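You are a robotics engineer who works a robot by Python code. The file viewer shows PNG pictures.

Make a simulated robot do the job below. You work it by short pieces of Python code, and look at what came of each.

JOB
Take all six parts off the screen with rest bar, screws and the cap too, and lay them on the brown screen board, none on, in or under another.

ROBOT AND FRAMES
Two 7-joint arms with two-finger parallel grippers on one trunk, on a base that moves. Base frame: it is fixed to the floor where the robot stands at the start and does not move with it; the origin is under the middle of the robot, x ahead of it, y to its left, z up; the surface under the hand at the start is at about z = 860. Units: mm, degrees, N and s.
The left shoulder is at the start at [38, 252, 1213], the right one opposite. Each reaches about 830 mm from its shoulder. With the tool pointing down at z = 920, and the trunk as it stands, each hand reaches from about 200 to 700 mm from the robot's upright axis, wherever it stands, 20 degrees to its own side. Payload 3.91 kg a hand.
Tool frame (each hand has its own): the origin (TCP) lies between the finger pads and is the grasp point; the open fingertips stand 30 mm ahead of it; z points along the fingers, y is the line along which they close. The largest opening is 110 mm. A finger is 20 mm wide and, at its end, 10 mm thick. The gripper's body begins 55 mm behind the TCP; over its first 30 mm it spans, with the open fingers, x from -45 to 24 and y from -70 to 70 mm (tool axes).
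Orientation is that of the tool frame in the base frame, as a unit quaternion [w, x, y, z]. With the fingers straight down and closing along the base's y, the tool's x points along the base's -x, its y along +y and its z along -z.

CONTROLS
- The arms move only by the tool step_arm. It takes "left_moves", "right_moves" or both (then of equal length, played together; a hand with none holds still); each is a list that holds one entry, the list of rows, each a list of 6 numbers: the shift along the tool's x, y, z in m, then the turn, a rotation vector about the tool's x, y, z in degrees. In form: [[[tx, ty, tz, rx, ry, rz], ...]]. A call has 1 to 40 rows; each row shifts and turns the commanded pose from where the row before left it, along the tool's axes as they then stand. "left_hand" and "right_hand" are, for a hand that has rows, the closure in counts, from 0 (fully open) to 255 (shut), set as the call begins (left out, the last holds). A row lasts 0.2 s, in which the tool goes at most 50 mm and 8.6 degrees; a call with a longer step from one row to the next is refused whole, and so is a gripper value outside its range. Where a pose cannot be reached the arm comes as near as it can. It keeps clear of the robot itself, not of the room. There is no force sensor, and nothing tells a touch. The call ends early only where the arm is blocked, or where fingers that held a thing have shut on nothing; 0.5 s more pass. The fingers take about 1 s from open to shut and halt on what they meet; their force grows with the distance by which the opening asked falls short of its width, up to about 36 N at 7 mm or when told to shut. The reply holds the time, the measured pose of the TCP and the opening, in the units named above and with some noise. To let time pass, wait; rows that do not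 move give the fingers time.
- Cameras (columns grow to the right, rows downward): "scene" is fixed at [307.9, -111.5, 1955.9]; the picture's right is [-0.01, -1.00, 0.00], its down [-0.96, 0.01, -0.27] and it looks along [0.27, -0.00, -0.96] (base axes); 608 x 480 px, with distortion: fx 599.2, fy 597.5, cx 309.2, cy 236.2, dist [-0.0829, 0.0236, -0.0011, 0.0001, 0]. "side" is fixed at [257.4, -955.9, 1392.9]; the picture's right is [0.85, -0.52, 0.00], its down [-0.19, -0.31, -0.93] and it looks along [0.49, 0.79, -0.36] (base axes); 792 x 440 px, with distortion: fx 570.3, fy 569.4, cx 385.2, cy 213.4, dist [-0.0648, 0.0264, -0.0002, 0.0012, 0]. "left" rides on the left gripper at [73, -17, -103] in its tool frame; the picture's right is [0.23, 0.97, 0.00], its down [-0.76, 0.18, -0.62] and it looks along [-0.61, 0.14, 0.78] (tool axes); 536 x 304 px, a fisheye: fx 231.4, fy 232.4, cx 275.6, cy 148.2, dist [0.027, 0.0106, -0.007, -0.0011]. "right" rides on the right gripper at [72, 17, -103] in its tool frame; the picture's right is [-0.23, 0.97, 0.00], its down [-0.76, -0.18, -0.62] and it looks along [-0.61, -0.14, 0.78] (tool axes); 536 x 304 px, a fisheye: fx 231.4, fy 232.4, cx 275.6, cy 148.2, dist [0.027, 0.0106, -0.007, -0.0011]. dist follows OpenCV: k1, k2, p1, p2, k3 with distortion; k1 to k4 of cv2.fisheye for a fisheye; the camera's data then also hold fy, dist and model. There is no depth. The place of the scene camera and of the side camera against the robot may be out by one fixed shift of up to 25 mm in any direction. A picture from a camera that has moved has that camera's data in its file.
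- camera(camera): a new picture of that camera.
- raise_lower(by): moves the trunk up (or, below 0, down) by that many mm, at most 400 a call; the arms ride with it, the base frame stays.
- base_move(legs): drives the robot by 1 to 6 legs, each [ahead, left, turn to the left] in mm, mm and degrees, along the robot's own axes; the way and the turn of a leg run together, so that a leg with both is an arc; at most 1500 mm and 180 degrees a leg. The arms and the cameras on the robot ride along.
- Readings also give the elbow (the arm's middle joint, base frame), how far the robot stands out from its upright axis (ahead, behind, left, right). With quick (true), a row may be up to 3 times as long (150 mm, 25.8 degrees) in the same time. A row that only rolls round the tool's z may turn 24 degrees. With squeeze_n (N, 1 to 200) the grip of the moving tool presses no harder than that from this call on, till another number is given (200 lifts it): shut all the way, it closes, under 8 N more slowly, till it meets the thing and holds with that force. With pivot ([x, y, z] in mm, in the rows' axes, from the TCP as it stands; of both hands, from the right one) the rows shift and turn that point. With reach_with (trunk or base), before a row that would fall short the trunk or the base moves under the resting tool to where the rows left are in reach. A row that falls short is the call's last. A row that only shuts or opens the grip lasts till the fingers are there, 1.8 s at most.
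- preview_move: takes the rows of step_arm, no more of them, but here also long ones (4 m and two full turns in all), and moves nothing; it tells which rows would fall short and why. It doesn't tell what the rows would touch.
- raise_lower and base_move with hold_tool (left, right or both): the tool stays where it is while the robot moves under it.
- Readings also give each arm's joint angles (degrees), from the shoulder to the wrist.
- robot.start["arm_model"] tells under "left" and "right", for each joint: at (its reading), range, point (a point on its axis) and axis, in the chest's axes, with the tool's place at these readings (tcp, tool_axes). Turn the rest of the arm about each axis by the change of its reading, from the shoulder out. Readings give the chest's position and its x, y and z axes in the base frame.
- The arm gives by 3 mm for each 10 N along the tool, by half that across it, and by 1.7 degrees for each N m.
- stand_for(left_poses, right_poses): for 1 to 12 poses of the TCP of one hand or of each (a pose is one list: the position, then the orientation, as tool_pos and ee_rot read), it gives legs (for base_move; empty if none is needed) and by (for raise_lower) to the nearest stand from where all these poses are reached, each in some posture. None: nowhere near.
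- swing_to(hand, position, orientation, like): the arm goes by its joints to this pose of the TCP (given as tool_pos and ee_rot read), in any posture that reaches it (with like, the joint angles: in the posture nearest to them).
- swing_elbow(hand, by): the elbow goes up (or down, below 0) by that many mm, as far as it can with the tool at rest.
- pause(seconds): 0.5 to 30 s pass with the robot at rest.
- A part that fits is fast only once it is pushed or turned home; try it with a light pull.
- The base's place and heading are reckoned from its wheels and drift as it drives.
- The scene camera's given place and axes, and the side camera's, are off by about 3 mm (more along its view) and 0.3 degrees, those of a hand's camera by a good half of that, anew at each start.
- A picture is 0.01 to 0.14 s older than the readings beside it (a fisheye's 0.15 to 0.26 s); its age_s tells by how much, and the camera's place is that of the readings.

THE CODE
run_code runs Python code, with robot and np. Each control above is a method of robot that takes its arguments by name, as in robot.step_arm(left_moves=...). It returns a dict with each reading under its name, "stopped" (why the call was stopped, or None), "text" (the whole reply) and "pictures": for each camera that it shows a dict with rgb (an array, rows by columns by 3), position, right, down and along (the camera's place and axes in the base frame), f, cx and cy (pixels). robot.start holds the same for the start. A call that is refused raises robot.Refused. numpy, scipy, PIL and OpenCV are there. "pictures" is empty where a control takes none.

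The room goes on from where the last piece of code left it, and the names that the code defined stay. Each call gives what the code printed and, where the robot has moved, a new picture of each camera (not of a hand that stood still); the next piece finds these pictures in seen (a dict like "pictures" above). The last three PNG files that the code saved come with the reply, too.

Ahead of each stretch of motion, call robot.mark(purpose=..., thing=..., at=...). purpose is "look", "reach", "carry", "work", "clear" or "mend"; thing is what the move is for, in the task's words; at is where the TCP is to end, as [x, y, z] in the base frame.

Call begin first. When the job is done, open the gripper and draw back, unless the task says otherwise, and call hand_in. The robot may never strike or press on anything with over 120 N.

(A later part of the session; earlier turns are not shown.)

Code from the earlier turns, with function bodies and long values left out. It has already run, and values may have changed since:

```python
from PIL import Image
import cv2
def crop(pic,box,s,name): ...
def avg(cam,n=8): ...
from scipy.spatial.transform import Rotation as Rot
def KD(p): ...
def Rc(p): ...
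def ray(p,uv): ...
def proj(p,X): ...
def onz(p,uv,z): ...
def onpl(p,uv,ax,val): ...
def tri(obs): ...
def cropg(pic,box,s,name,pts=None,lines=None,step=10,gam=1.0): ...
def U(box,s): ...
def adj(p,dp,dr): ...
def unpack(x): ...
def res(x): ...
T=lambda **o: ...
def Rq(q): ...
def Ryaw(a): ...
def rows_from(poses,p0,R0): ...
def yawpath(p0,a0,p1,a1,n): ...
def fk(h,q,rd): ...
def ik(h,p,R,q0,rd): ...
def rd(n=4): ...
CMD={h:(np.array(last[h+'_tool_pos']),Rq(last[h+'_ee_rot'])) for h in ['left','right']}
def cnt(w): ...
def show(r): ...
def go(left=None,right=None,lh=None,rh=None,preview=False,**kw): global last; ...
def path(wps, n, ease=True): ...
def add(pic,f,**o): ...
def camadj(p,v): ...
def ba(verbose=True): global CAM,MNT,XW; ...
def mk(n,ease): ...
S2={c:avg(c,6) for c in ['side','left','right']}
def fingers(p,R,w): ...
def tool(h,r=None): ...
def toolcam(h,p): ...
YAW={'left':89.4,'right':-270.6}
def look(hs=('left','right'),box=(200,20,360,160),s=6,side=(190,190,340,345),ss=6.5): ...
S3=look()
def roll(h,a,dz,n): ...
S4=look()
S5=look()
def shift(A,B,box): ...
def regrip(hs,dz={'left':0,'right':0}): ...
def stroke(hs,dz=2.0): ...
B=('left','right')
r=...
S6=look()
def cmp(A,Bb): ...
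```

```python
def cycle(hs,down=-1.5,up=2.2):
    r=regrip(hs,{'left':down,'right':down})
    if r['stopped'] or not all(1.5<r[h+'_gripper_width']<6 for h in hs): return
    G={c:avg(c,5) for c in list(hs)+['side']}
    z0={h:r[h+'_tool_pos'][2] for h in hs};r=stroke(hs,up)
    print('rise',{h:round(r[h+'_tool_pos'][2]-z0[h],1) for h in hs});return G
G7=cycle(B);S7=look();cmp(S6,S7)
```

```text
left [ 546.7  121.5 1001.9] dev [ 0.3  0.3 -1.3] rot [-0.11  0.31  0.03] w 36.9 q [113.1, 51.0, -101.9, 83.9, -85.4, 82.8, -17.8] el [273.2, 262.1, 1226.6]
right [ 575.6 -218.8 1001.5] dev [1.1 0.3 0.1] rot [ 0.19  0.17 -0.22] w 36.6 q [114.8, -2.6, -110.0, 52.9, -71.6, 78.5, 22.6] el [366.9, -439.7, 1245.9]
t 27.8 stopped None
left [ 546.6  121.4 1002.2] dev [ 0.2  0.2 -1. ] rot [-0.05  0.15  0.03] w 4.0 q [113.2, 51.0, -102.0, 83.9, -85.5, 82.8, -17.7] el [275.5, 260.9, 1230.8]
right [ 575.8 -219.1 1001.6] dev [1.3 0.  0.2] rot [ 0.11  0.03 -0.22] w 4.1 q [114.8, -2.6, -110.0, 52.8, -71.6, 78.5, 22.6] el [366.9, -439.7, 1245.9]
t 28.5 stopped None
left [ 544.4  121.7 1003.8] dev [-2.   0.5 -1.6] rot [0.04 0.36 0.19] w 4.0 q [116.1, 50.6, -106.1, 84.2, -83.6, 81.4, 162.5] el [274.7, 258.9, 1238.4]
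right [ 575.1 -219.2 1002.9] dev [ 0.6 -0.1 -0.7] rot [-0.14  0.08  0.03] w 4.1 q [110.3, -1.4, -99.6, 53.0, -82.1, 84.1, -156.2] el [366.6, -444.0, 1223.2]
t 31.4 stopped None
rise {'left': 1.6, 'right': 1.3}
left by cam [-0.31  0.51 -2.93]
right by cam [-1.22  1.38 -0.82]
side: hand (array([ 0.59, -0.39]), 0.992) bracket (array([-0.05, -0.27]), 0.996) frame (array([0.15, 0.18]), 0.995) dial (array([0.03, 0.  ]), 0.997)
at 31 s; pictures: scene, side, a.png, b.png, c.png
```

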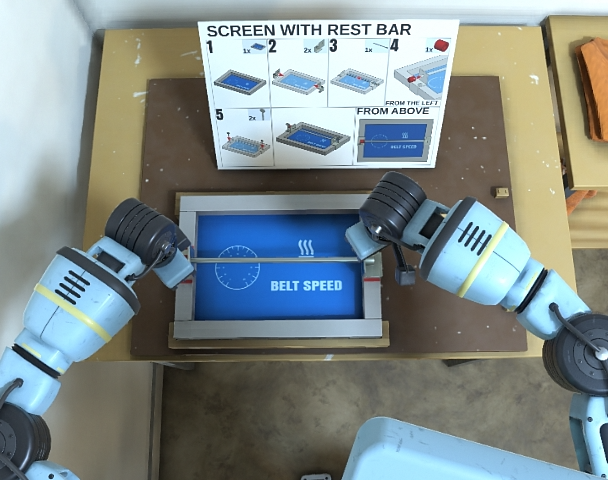

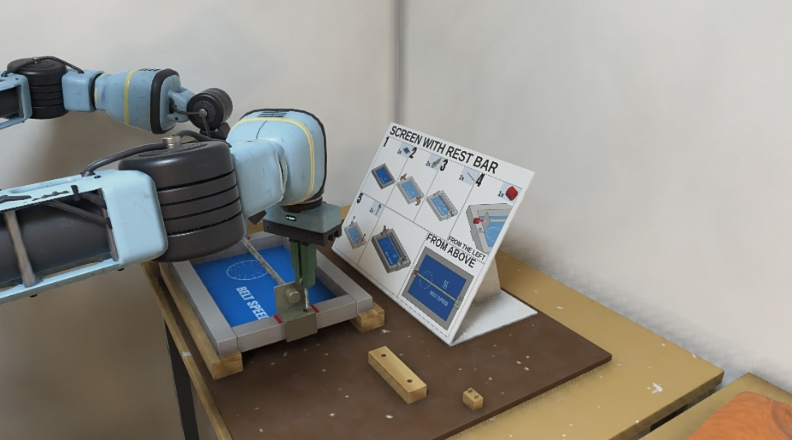

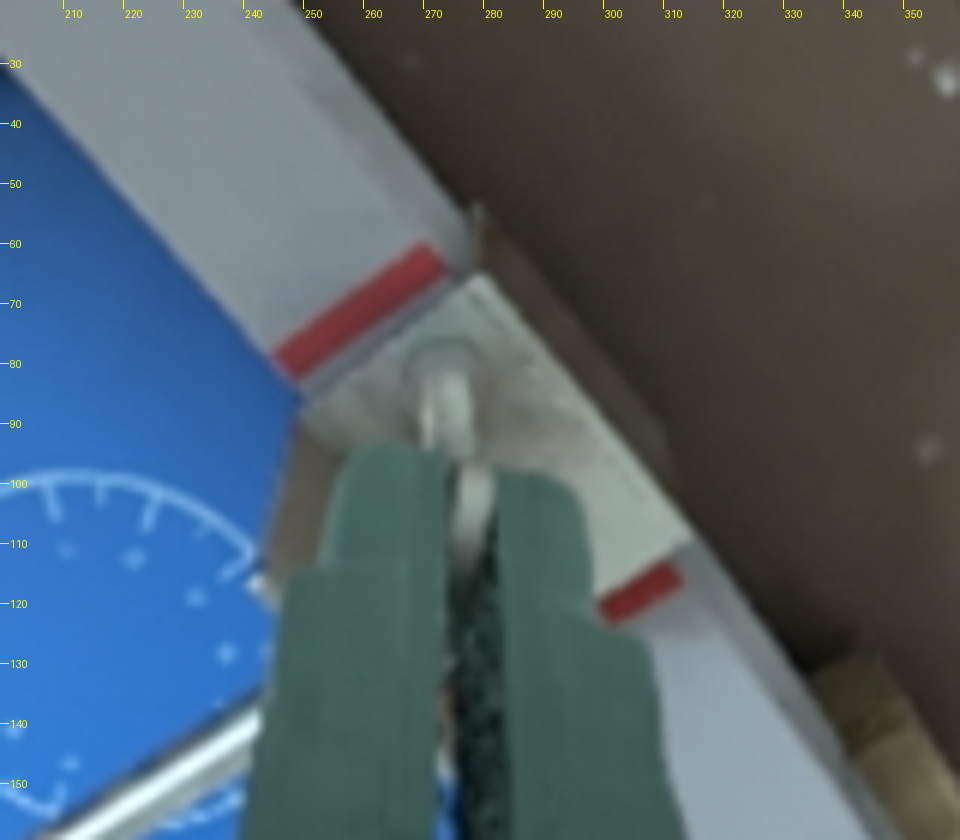

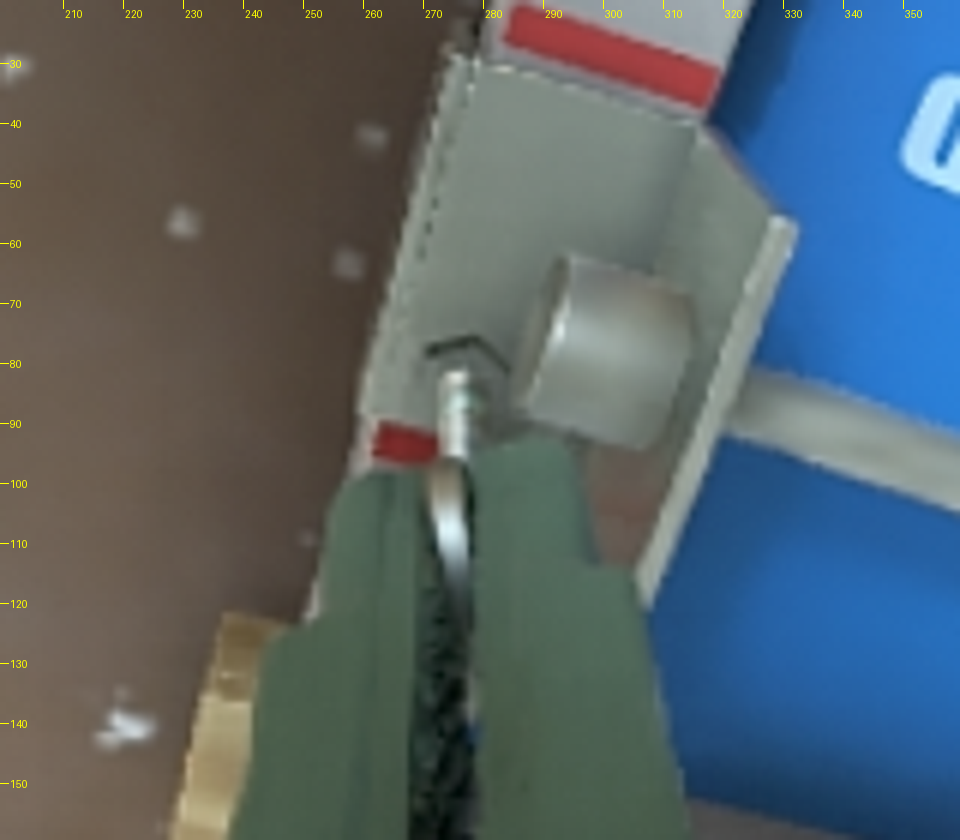

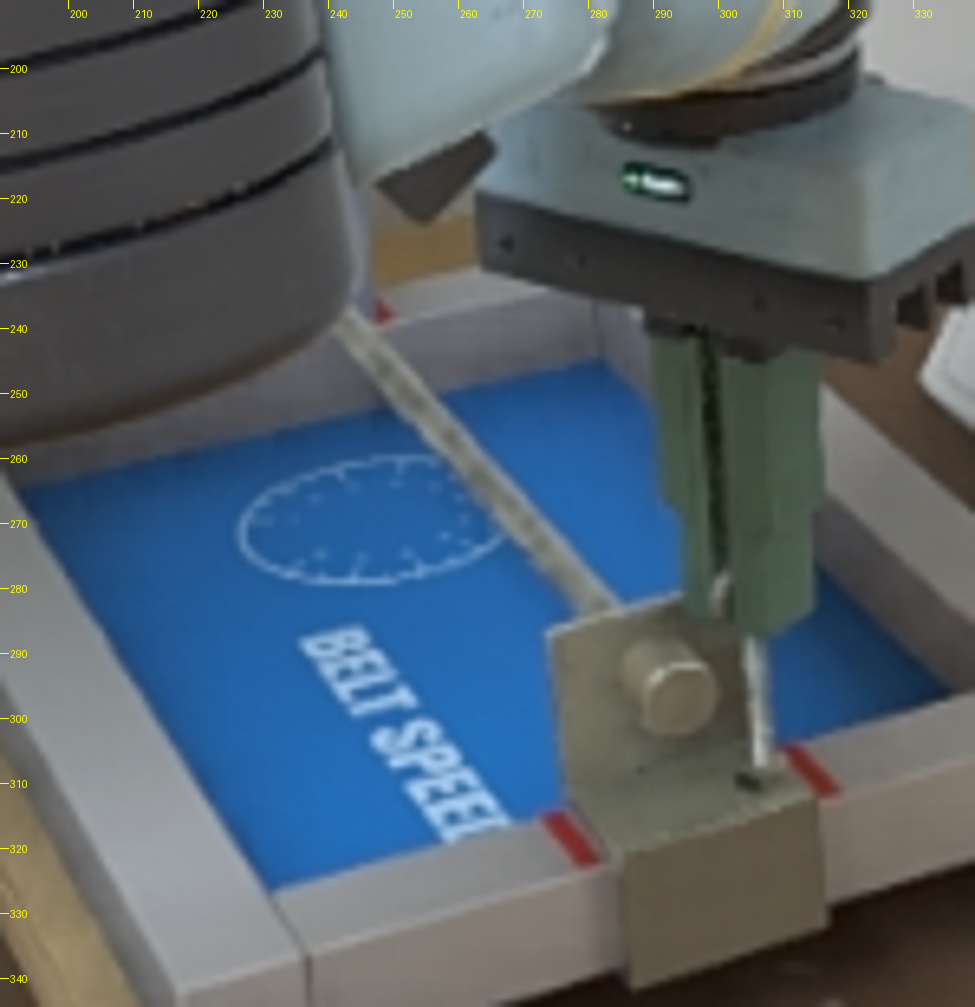

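```python
for n,S in [('S3',S3),('S4',S4),('S5',S5),('S6',S6),('G7',G7),('S7',S7)]:
    print(n,'br',shift(S2['side'],S['side'],(288,330,314,345)),'upr',shift(S2['side'],S['side'],(268,283,290,305)),'frame',shift(S2['side'],S['side'],(235,315,270,345)))
def strip(ps,box,s,name,gam=.8):
    ims=[Image.fromarray((255*(p['rgb']/255.)**gam).astype(np.uint8)).crop(box) for p in ps]
    w,h=int(ims[0].width*s),int(ims[0].height*s);o=Image.new('RGB',(w*len(ims),h))
    for i,m in enumerate(ims): o.paste(m.resize((w,h),Image.BICUBIC),(i*w,0))
    o.save(name)
strip([S['side'] for S in (S3,S5,S6,G7,S7)],(278,270,322,346),7,'a.png')
strip([S['right'] for S in (S3,S4,S5,S6,G7,S7)],(264,68,290,120),10,'b.png')
strip([S['left'] for S in (S3,S4,S5,S6,G7,S7)],(262,68,288,120),10,'c.png')
```

```text
S3 br (array([-0.07, -0.17]), 0.999) upr (array([-0.67, -0.12]), 0.951) frame (array([-0.11, -0.03]), 0.989)
S4 br (array([-0.51,  0.15]), 0.997) upr (array([-0.8 ,  0.04]), 0.922) frame (array([-0.16, -0.31]), 0.942)
S5 br (array([-0.93, -0.34]), 0.998) upr (array([-0.72, -0.53]), 0.942) frame (array([-0.13, -0.69]), 0.942)
S6 br (array([-0.33,  0.21]), 0.998) upr (array([-0.23,  0.28]), 0.946) frame (array([ 0.06, -0.48]), 0.939)
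G7 br (array([0.56, 0.08]), 0.999) upr (array([-0.37,  0.49]), 0.961) frame (array([ 0.04, -0.41]), 0.949)
S7 br (array([-0.21, -0.2 ]), 0.999) upr (array([-0.51,  0.09]), 0.935) frame (array([ 0.14, -0.38]), 0.963)
at 31 s; pictures: a.png, b.png, c.png
```

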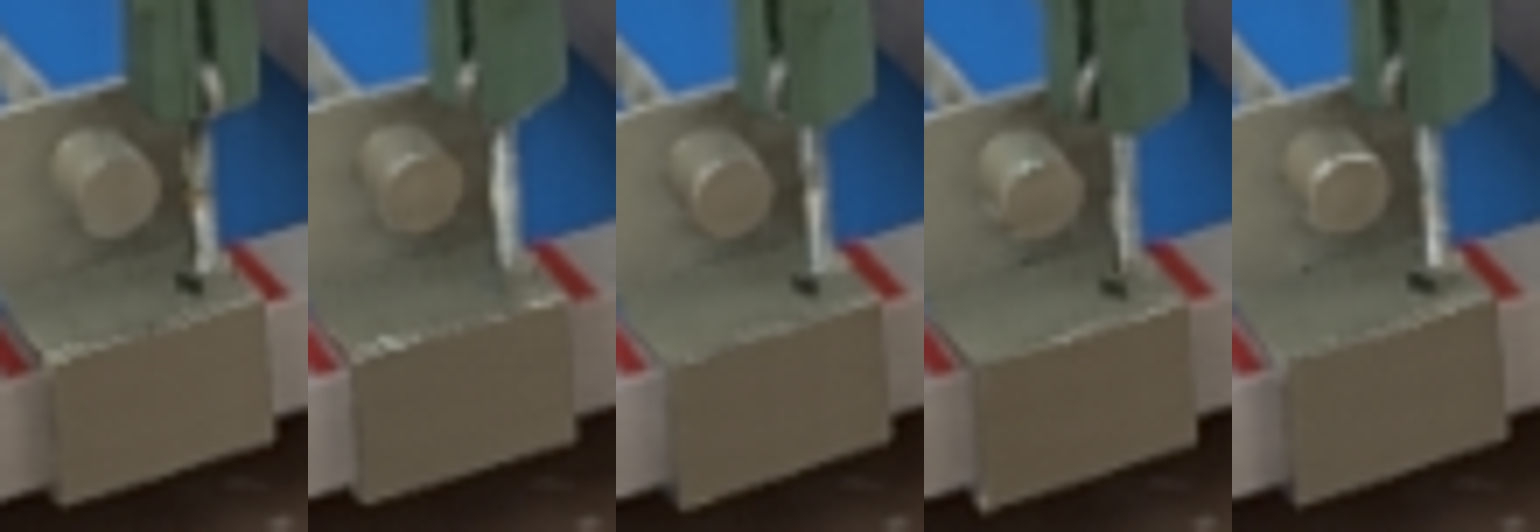

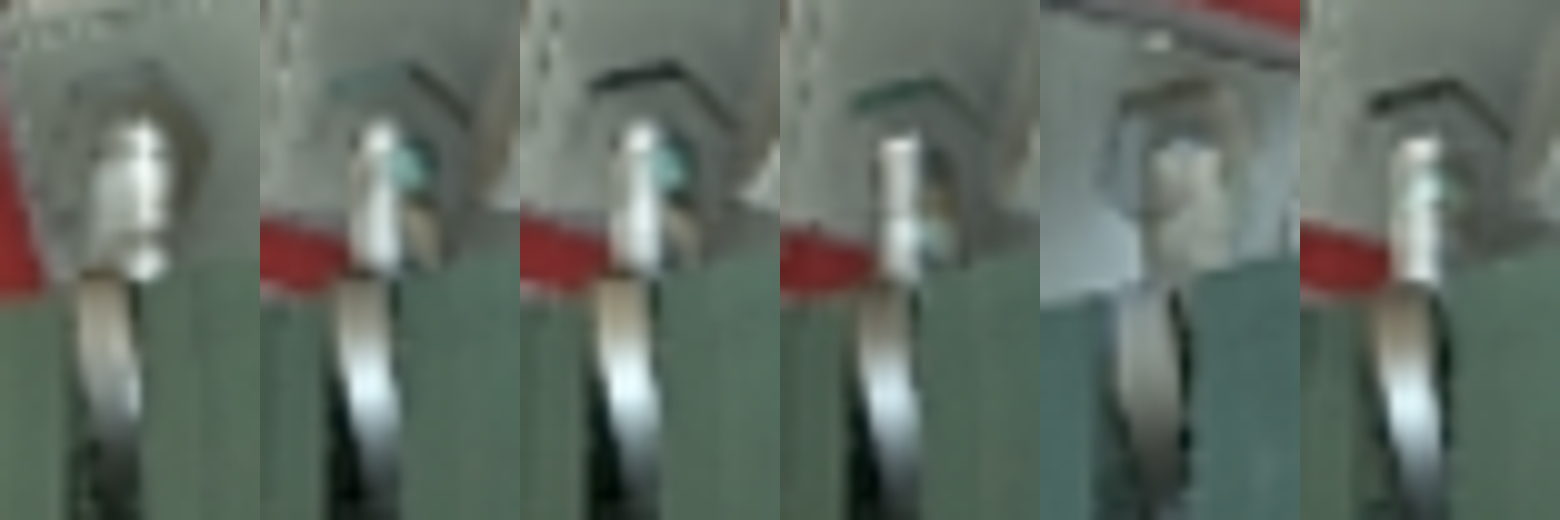

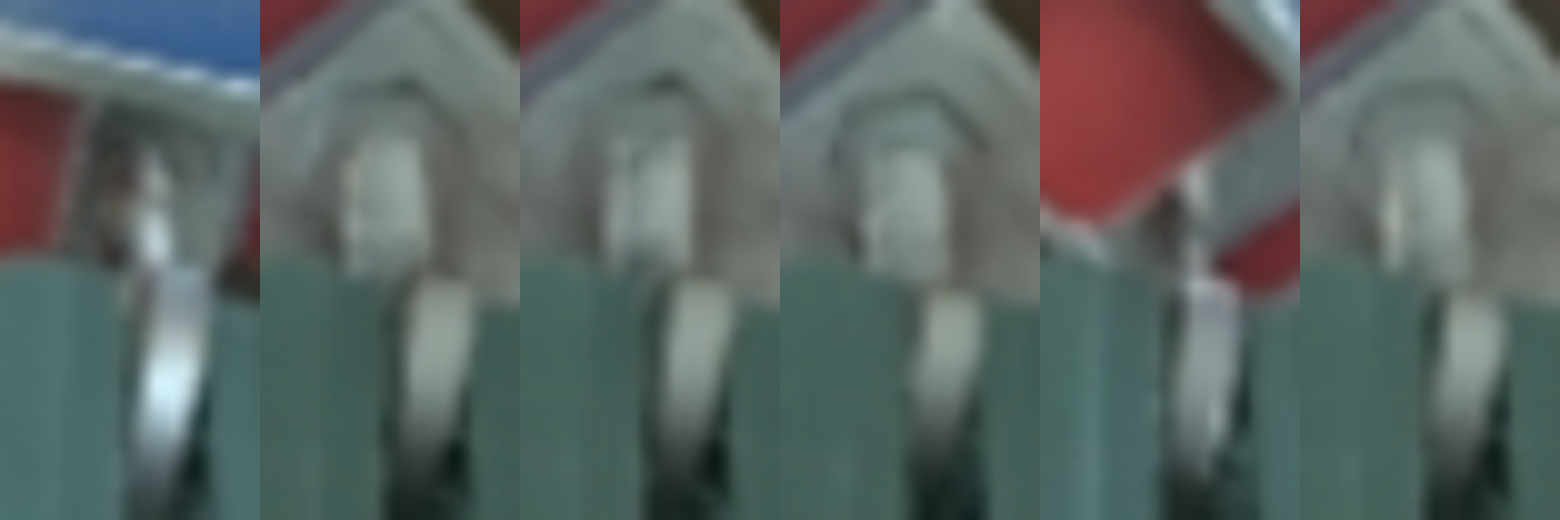

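```python
G8=cycle(B,-1.7,3.4);S8=look();cmp(S7,S8)
for n,S in [('G8',G8),('S8',S8)]:
    print(n,'br',shift(S2['side'],S['side'],(288,330,314,345)),'upr',shift(S2['side'],S['side'],(268,283,290,305)),'frame',shift(S2['side'],S['side'],(235,315,270,345)))
print('fingers',shift(G8['side'],S8['side'],(290,272,318,291)),shift(G7['side'],S7['side'],(290,272,318,291)))
strip([S['side'] for S in (S3,G7,S7,G8,S8)],(278,270,322,346),7,'c.png')
```

```text
left [ 546.   119.6 1004.6] dev [-0.4 -1.6  0.9] rot [-0.05  0.15  0.19] w 36.7 q [113.7, 51.1, -101.6, 84.5, -85.6, 83.4, -17.2] el [276.1, 262.1, 1225.8]
right [ 575.1 -219.  1002.4] dev [0.6 0.1 0.5] rot [-0.11 -0.03  0.15] w 36.8 q [115.1, -2.5, -109.3, 53.2, -72.2, 79.0, 22.7] el [368.3, -440.0, 1241.3]
t 34.7 stopped None
left [ 545.1  120.7 1005.1] dev [-1.3 -0.5  1.4] rot [-0.05  0.15  0.19] w 2.9 q [113.7, 51.2, -101.6, 84.4, -85.6, 83.4, -17.3] el [276.1, 262.1, 1225.8]
right [ 573.3 -218.9 1002.9] dev [-1.2  0.2  1. ] rot [-0.11 -0.03  0.15] w 4.3 q [115.0, -2.5, -109.4, 53.2, -72.3, 78.9, 22.7] el [366.2, -441.3, 1241.2]
t 35.9 stopped None
left [ 546.7  122.1 1005.7] dev [ 0.3  0.9 -1.4] rot [0.04 0.36 0.29] w 2.9 q [116.9, 50.3, -107.3, 83.7, -82.7, 80.9, 162.1] el [276.2, 259.1, 1238.9]
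right [ 575.9 -219.2 1007.1] dev [ 1.4 -0.1  1.8] rot [-0.11 -0.03 -0.22] w 4.3 q [111.1, -1.5, -101.1, 52.8, -80.5, 83.3, -156.2] el [364.0, -445.2, 1226.4]
t 38.3 stopped None
rise {'left': 0.6, 'right': 4.2}
left by cam [ 0.42 -0.27 -0.68]
right by cam [ 0.56  0.21 -0.47]
side: hand (array([ 0.53, -1.32]), 0.988) bracket (array([ 0.22, -0.98]), 0.994) frame (array([ 0.17, -1.01]), 0.993) dial (array([ 0.2 , -0.26]), 0.98)
G8 br (array([0.6 , 0.06]), 0.999) upr (array([-0.42,  0.37]), 0.936) frame (array([ 0.11, -0.32]), 0.973)
S8 br (array([-0.46, -1.15]), 0.997) upr (array([-0.09, -1.12]), 0.873) frame (array([ 0.26, -1.32]), 0.963)
fingers (array([ 0.02, -1.44]), 0.915) (array([-0.5 , -0.59]), 0.947)
at 38 s; pictures: scene, side, a.png, b.png, c.png
```

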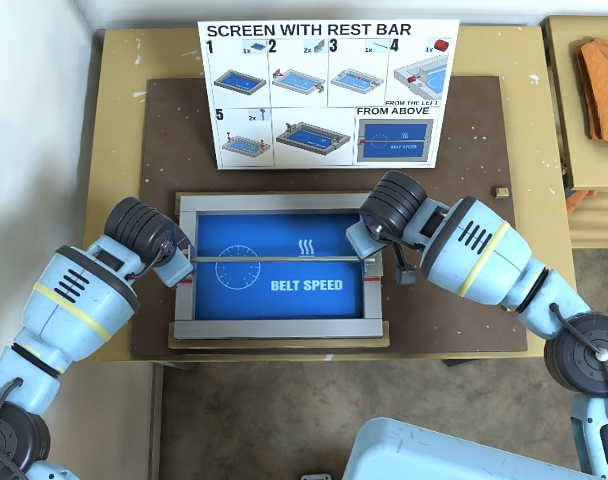

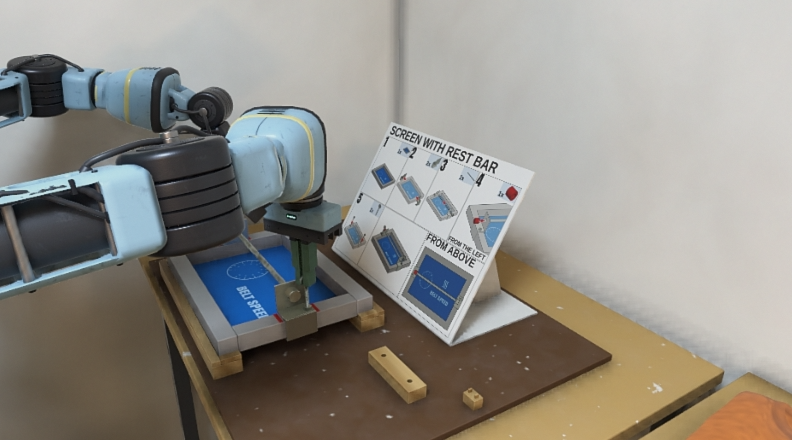

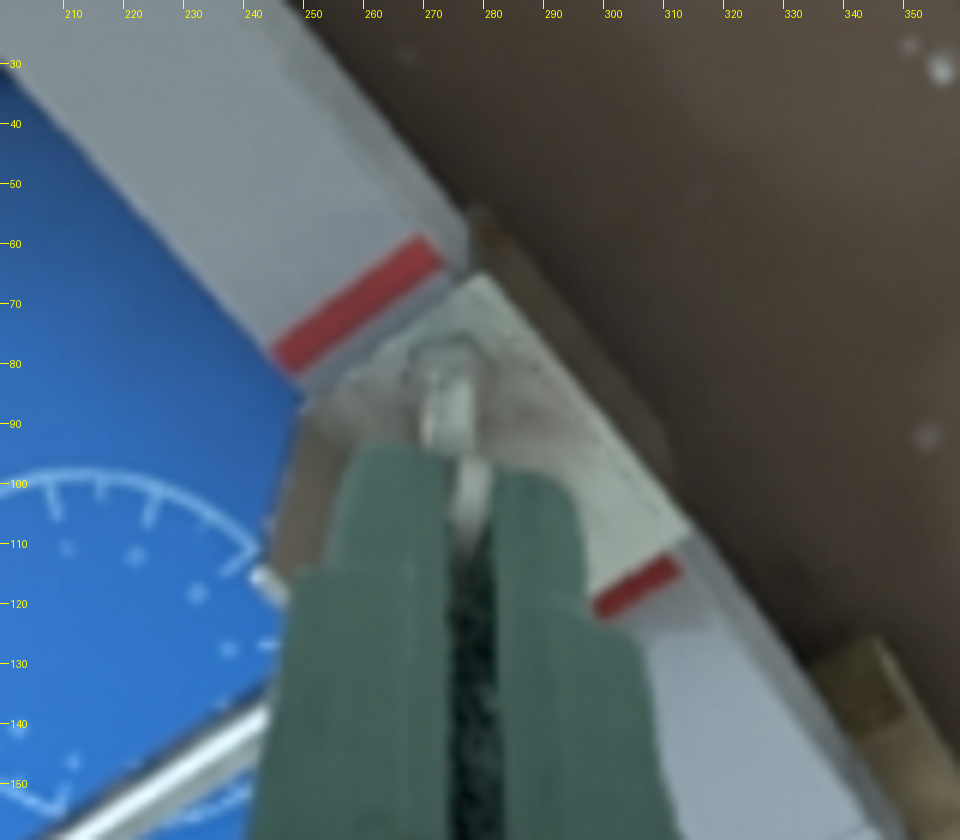

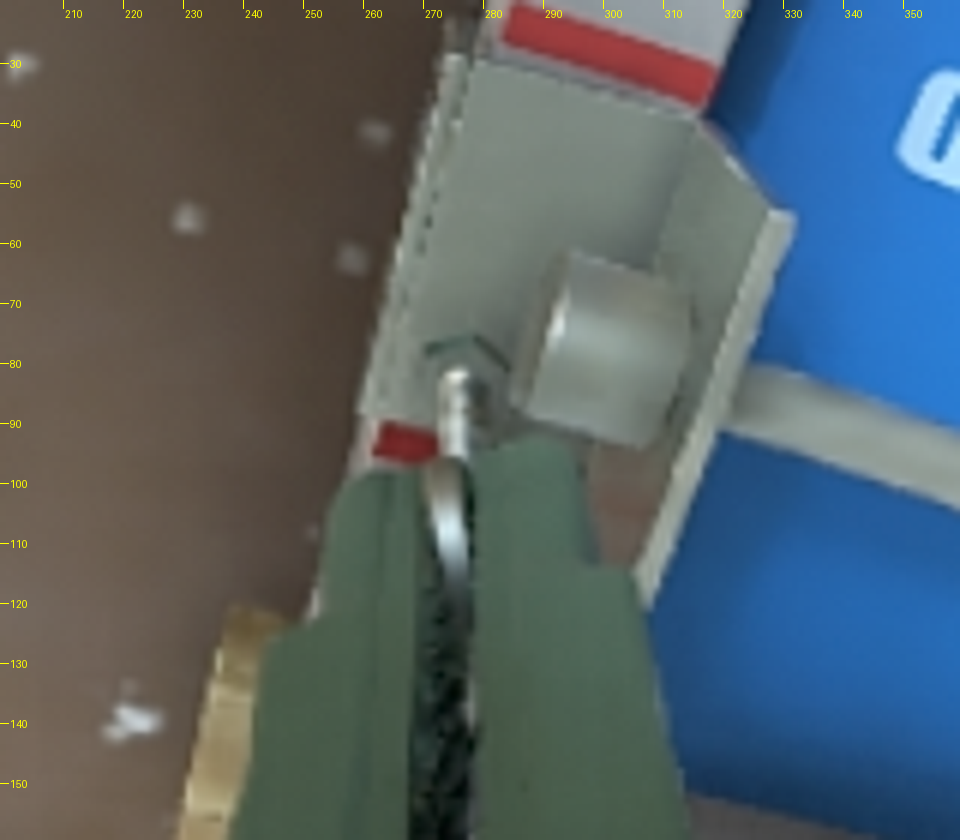

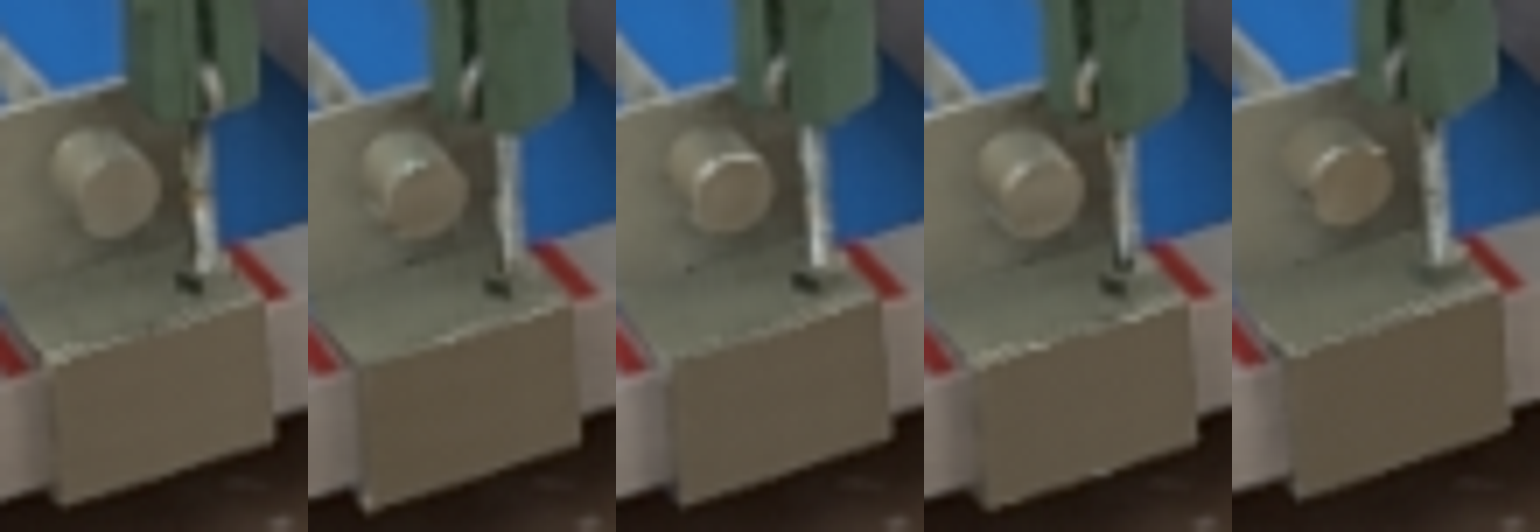

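```python
def cycle(hs,down=-2.9,up=3.4):
    a={h:roll(h,0,down,1) for h in hs};r=go(a.get('left'),a.get('right'))
    a={h:[CMD[h]]+roll(h,-180,0,8) for h in hs}
    r=go(a.get('left'),a.get('right'),lh=cnt(37),rh=cnt(37));assert not r['stopped']
    O={c:avg(c,5) for c in list(hs)+['side']}
    r=go(*[[CMD[h]] if h in hs else None for h in('left','right')],lh=255,rh=255)
    assert not r['stopped'] and all(1.5<r[h+'_gripper_width']<6 for h in hs)
    G={c:avg(c,5) for c in list(hs)+['side']}
    r=stroke(hs,up);S={c:avg(c,5) for c in list(hs)+['side']}
    print('side: bracket',shift(G['side'],S['side'],(282,325,320,345)),'frame',shift(G['side'],S['side'],(235,315,270,345)),'frame left',shift(G['side'],S['side'],(262,222,300,252)),'fingers',shift(G['side'],S['side'],(290,272,318,291)))
    if 'left' in hs: print('left nut',shift(S8['left'],S['left'],(262,60,296,84)))
    if 'right' in hs: print('right nut',shift(S8['right'],S['right'],(262,56,320,84)))
    return O,G,S
O9,G9,S9=cycle(B)
strip([S['side'] for S in (S2,O9,G9,S9)],(278,262,322,346),8,'a.png')
strip([S['right'] for S in (S8,O9,G9,S9)],(256,62,298,130),9,'b.png')
strip([S['left'] for S in (S8,O9,G9,S9)],(256,62,298,130),9,'c.png')
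```

```text
left [ 545.9  121.2 1005.9] dev [-0.5  0.   1.7] rot [0.15 0.31 0.29] w 2.9 q [116.8, 50.1, -107.3, 83.7, -82.9, 80.8, 162.2] el [275.9, 258.9, 1241.0]
right [ 575.2 -219.1 1003.3] dev [0.7 0.  0.9] rot [-0.11 -0.03  0.03] w 4.3 q [110.7, -1.8, -101.2, 52.2, -80.6, 83.2, -156.8] el [368.7, -442.2, 1225.7]
t 39.1 stopped None
left [ 547.   120.7 1003.6] dev [ 0.6 -0.5 -0.6] rot [0.2  0.16 0.03] w 37.2 q [113.7, 50.9, -102.3, 84.2, -85.4, 82.9, -17.4] el [273.1, 262.6, 1229.5]
right [ 573.2 -219.1 1002.5] dev [-1.3  0.   0.1] rot [ 0.11  0.03 -0.22] w 37.0 q [114.7, -2.3, -109.1, 53.1, -72.4, 79.0, 22.8] el [365.7, -445.6, 1240.3]
t 42.3 stopped None
left [ 547.3  121.1 1003.6] dev [ 0.9 -0.1 -0.6] rot [0.2  0.16 0.03] w 2.6 q [113.7, 50.9, -102.3, 84.1, -85.4, 83.0, -17.5] el [273.1, 262.6, 1229.5]
right [ 574.9 -219.1 1002. ] dev [ 0.4  0.  -0.4] rot [-0.14  0.08 -0.22] w 3.9 q [114.7, -2.4, -109.2, 53.2, -72.5, 78.9, 23.0] el [366.0, -443.7, 1240.1]
t 43.3 stopped None
left [ 546.6  122.  1005.4] dev [ 0.2  0.8 -2.2] rot [0.09 0.46 0.19] w 2.6 q [116.9, 50.5, -106.5, 84.0, -83.0, 81.6, 162.2] el [273.8, 261.5, 1237.6]
right [ 575.7 -218.8 1005. ] dev [ 1.2  0.3 -0.8] rot [-0.09  0.33 -0.11] w 3.9 q [111.1, -1.4, -100.5, 52.9, -80.8, 83.7, -156.4] el [369.6, -446.6, 1224.8]
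t 45.5 stopped None
side: bracket (array([ 0.47, -1.25]), 0.979) frame (array([-0.31, -0.96]), 0.979) frame left (array([-0.29, -1.58]), 0.773) fingers (array([ 0.1 , -0.94]), 0.871)
left nut (array([ 0.18, -0.64]), 0.976)
right nut (array([-0.39, -0.24]), 0.917)
at 45 s; pictures: scene, side, a.png, b.png, c.png
```

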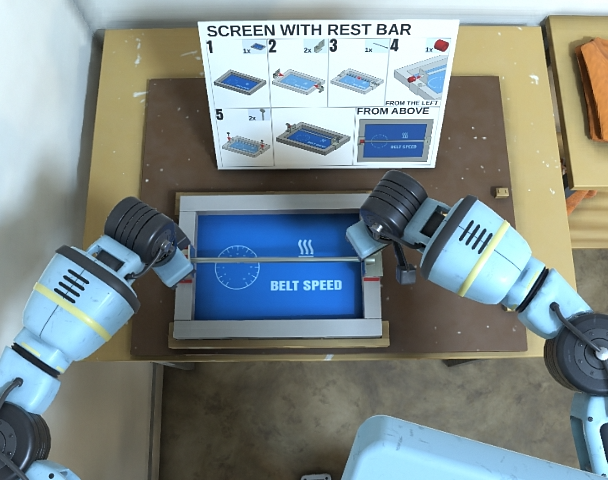

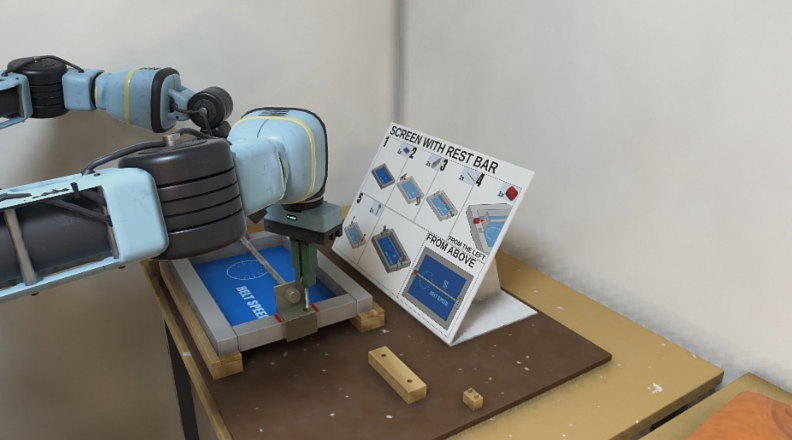

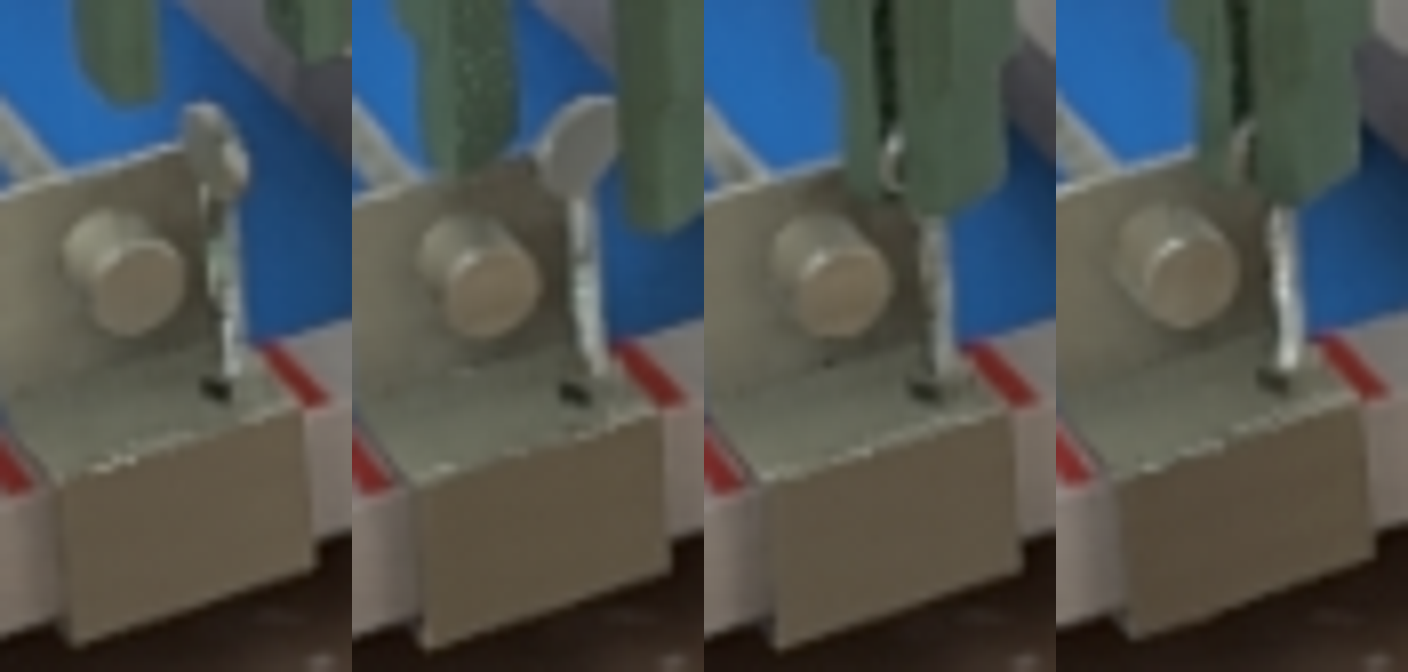

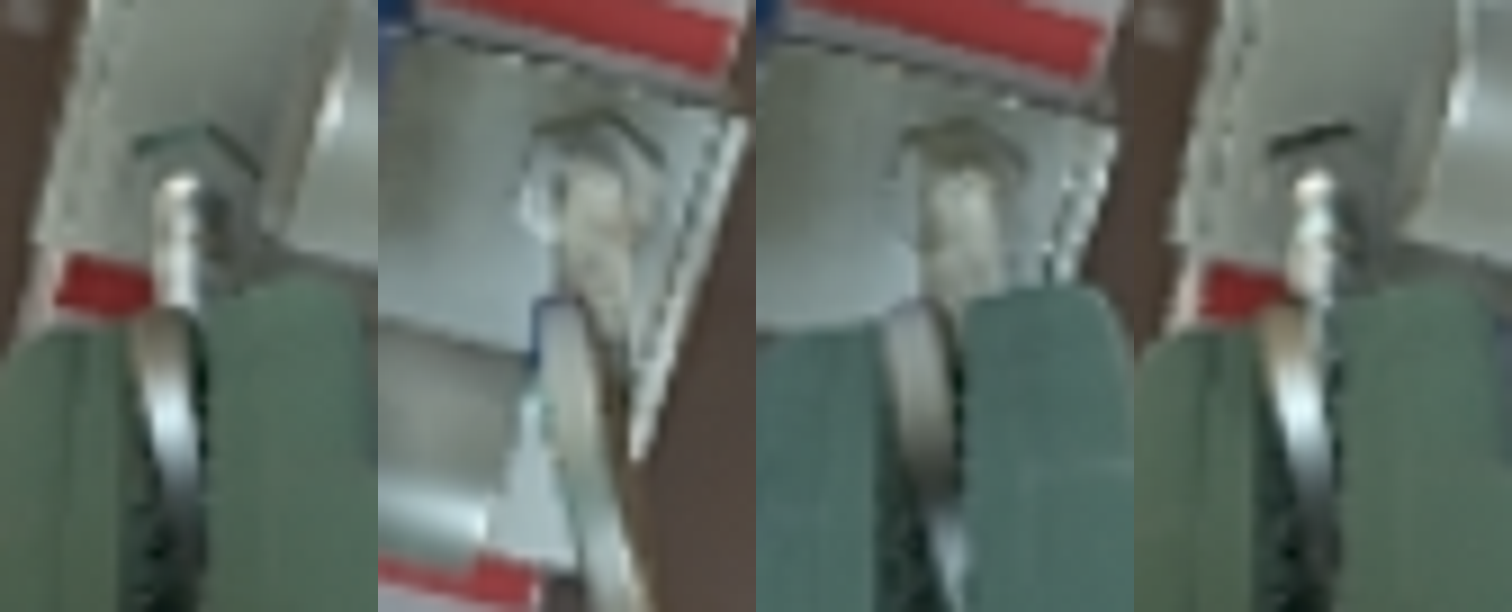

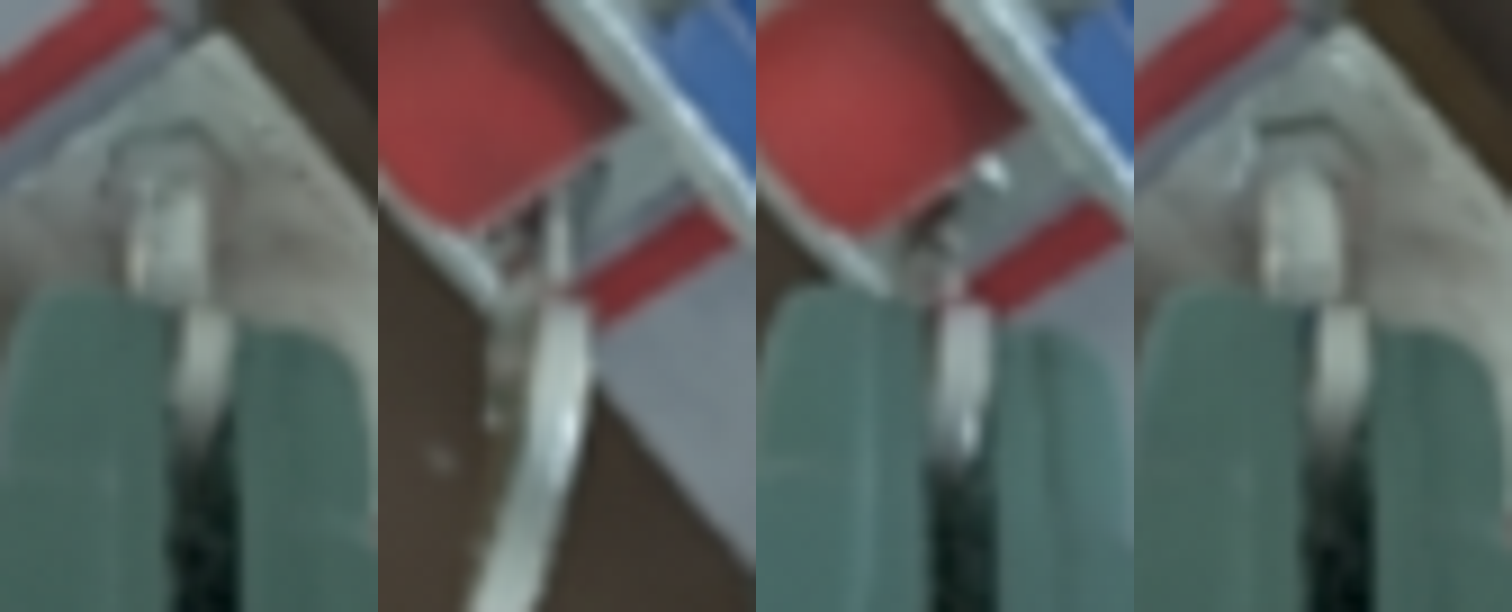

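```python
def bigcycle(hs,down,extra={'left':0,'right':0},A=335,up=3.6):
    a={h:roll(h,extra[h],down,1) for h in hs};r=go(a.get('left'),a.get('right'))
    for h in hs: YAW[h]+=extra[h]
    a={h:[CMD[h]]+roll(h,-A,0,14) for h in hs}
    r=go(a.get('left'),a.get('right'),lh=cnt(37),rh=cnt(37));assert not r['stopped']
    O={c:avg(c,5) for c in list(hs)+['side']}
    r=go(*[[CMD[h]] if h in hs else None for h in('left','right')],lh=255,rh=255)
    assert not r['stopped'] and all(1.5<r[h+'_gripper_width']<6 for h in hs)
    G={c:avg(c,5) for c in list(hs)+['side']}
    a={h:roll(h,A,up,15) for h in hs};r=go(a.get('left'),a.get('right'));S={c:avg(c,5) for c in list(hs)+['side']}
    print('side: bracket',shift(G['side'],S['side'],(282,325,320,345)),'frame',shift(G['side'],S['side'],(235,315,270,345)),'frame left',shift(G['side'],S['side'],(268,222,300,252)))
    return O,G,S
t=go(roll('left',5,0,1)+roll('left',-330,0,14),roll('right',10,0,1)+roll('right',-325,0,14),preview=True)
if 'every row' in t:
    O10,G10,S10=bigcycle(B,-2.9,{'left':5,'right':10})
    def strips(*SS):
        strip([S['side'] for S in SS],(278,262,322,346),8,'a.png')
        if 'right' in SS[-1]: strip([S['right'] for S in SS],(256,62,298,130),9,'b.png')
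        if 'left' in SS[-1]: strip([S['left'] for S in SS],(256,62,298,130),9,'c.png')
    strips(S9,O10,G10,S10)
```

```text
every row is in reach
Traceback (most recent call last):
  File "code26", line 16, in <module>
    O10,G10,S10=bigcycle(B,-2.9,{'left':5,'right':10})
                ~~~~~~~~^^^^^^^^^^^^^^^^^^^^^^^^^^^^^^
  File "code26", line 3, in bigcycle
    a={h:roll(h,extra[h],down,1) for h in hs};r=go(a.get('left'),a.get('right'))
                                                ~~^^^^^^^^^^^^^^^^^^^^^^^^^^^^^^
  File "code12", line 23, in go
    r=robot.step_arm(**a,**kw);CMD.update(ends);last=r;show(r)
Refused: row 1 steps farther than a row can; nothing moved
at 45 s; pictures: scene, side
```

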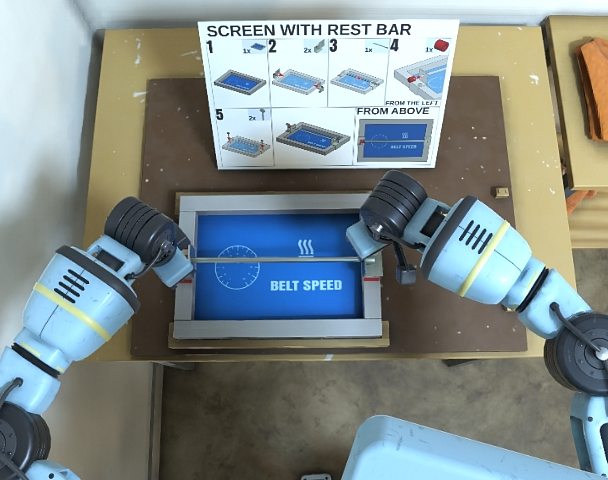

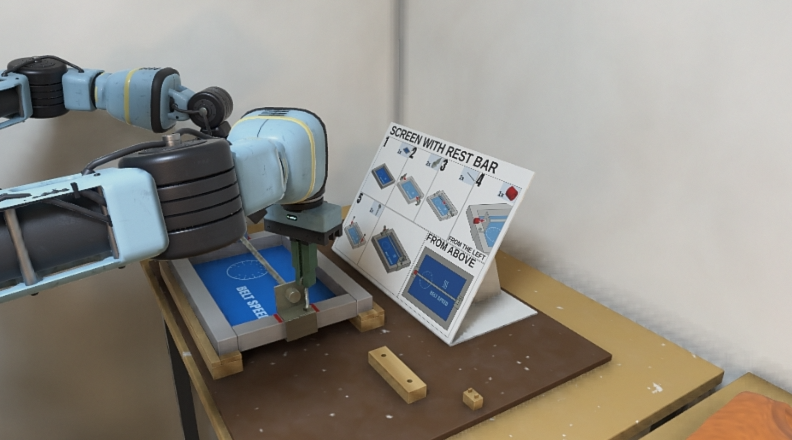

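```python
def strips(*SS):
    strip([S['side'] for S in SS],(278,262,322,346),8,'a.png')
    if 'right' in SS[-1]: strip([S['right'] for S in SS],(256,62,298,130),9,'b.png')
    if 'left' in SS[-1]: strip([S['left'] for S in SS],(256,62,298,130),9,'c.png')
O10,G10,S10=bigcycle(B,-2.9,{'left':5,'right':8.5})
strips(S9,O10,G10,S10)
```

```text
left [ 546.9  121.3 1004.6] dev [ 0.5  0.1 -0.1] rot [ 0.26  0.02 -0.2 ] w 2.6 q [116.7, 50.5, -106.6, 84.2, -83.4, 81.1, 167.1] el [277.0, 262.1, 1239.0]
right [ 574.8 -219.1 1004. ] dev [0.3 0.  1.1] rot [-0.29 -0.22  0.17] w 3.9 q [110.9, -1.3, -100.4, 53.4, -81.5, 83.6, -164.5] el [371.1, -447.6, 1223.1]
t 46.2 stopped None
left [ 545.9  120.1 1003.3] dev [-0.5 -1.1 -1.4] rot [ 0.    0.   -0.13] w 36.9 q [111.4, 51.2, -98.6, 84.2, -87.1, 84.5, -167.5] el [274.1, 265.3, 1220.5]
right [ 575.  -220.8 1003.3] dev [ 0.5 -1.7  0.4] rot [ 0.06 -0.1   0.03] w 36.9 q [120.1, -4.3, -120.1, 53.9, -60.7, 73.5, 167.1] el [362.8, -430.5, 1266.5]
t 50.2 stopped None
left [ 545.9  120.6 1003.4] dev [-0.5 -0.6 -1.3] rot [ 0.11 -0.02 -0.02] w 4.1 q [111.5, 51.2, -98.6, 84.2, -87.1, 84.5, -167.4] el [276.2, 263.6, 1222.5]
right [ 575.1 -220.7 1003.8] dev [ 0.6 -1.6  0.9] rot [ 0.22 -0.14  0.03] w 2.9 q [120.1, -4.2, -120.1, 53.9, -60.7, 73.5, 167.1] el [362.8, -430.5, 1266.5]
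t 51.0 stopped None
left [ 545.   121.1 1005.7] dev [-1.4 -0.1 -2.6] rot [ 0.28  0.38 -0.05] w 4.1 q [117.1, 50.5, -107.1, 84.5, -83.2, 81.3, 167.4] el [274.7, 262.4, 1239.6]
right [ 575.  -219.3 1005.7] dev [ 0.5 -0.2 -0.8] rot [-0.36 -0.   -0.2 ] w 2.9 q [110.6, -1.4, -99.7, 52.9, -82.0, 84.3, -164.6] el [369.0, -445.7, 1224.0]
t 54.4 stopped None
side: bracket (array([ 0.98, -0.36]), 0.986) frame (array([-0.17, -0.25]), 0.941) frame left (array([-0.46, -3.01]), 0.517)
at 54 s; pictures: scene, right, left, side, a.png, b.png, c.png
```

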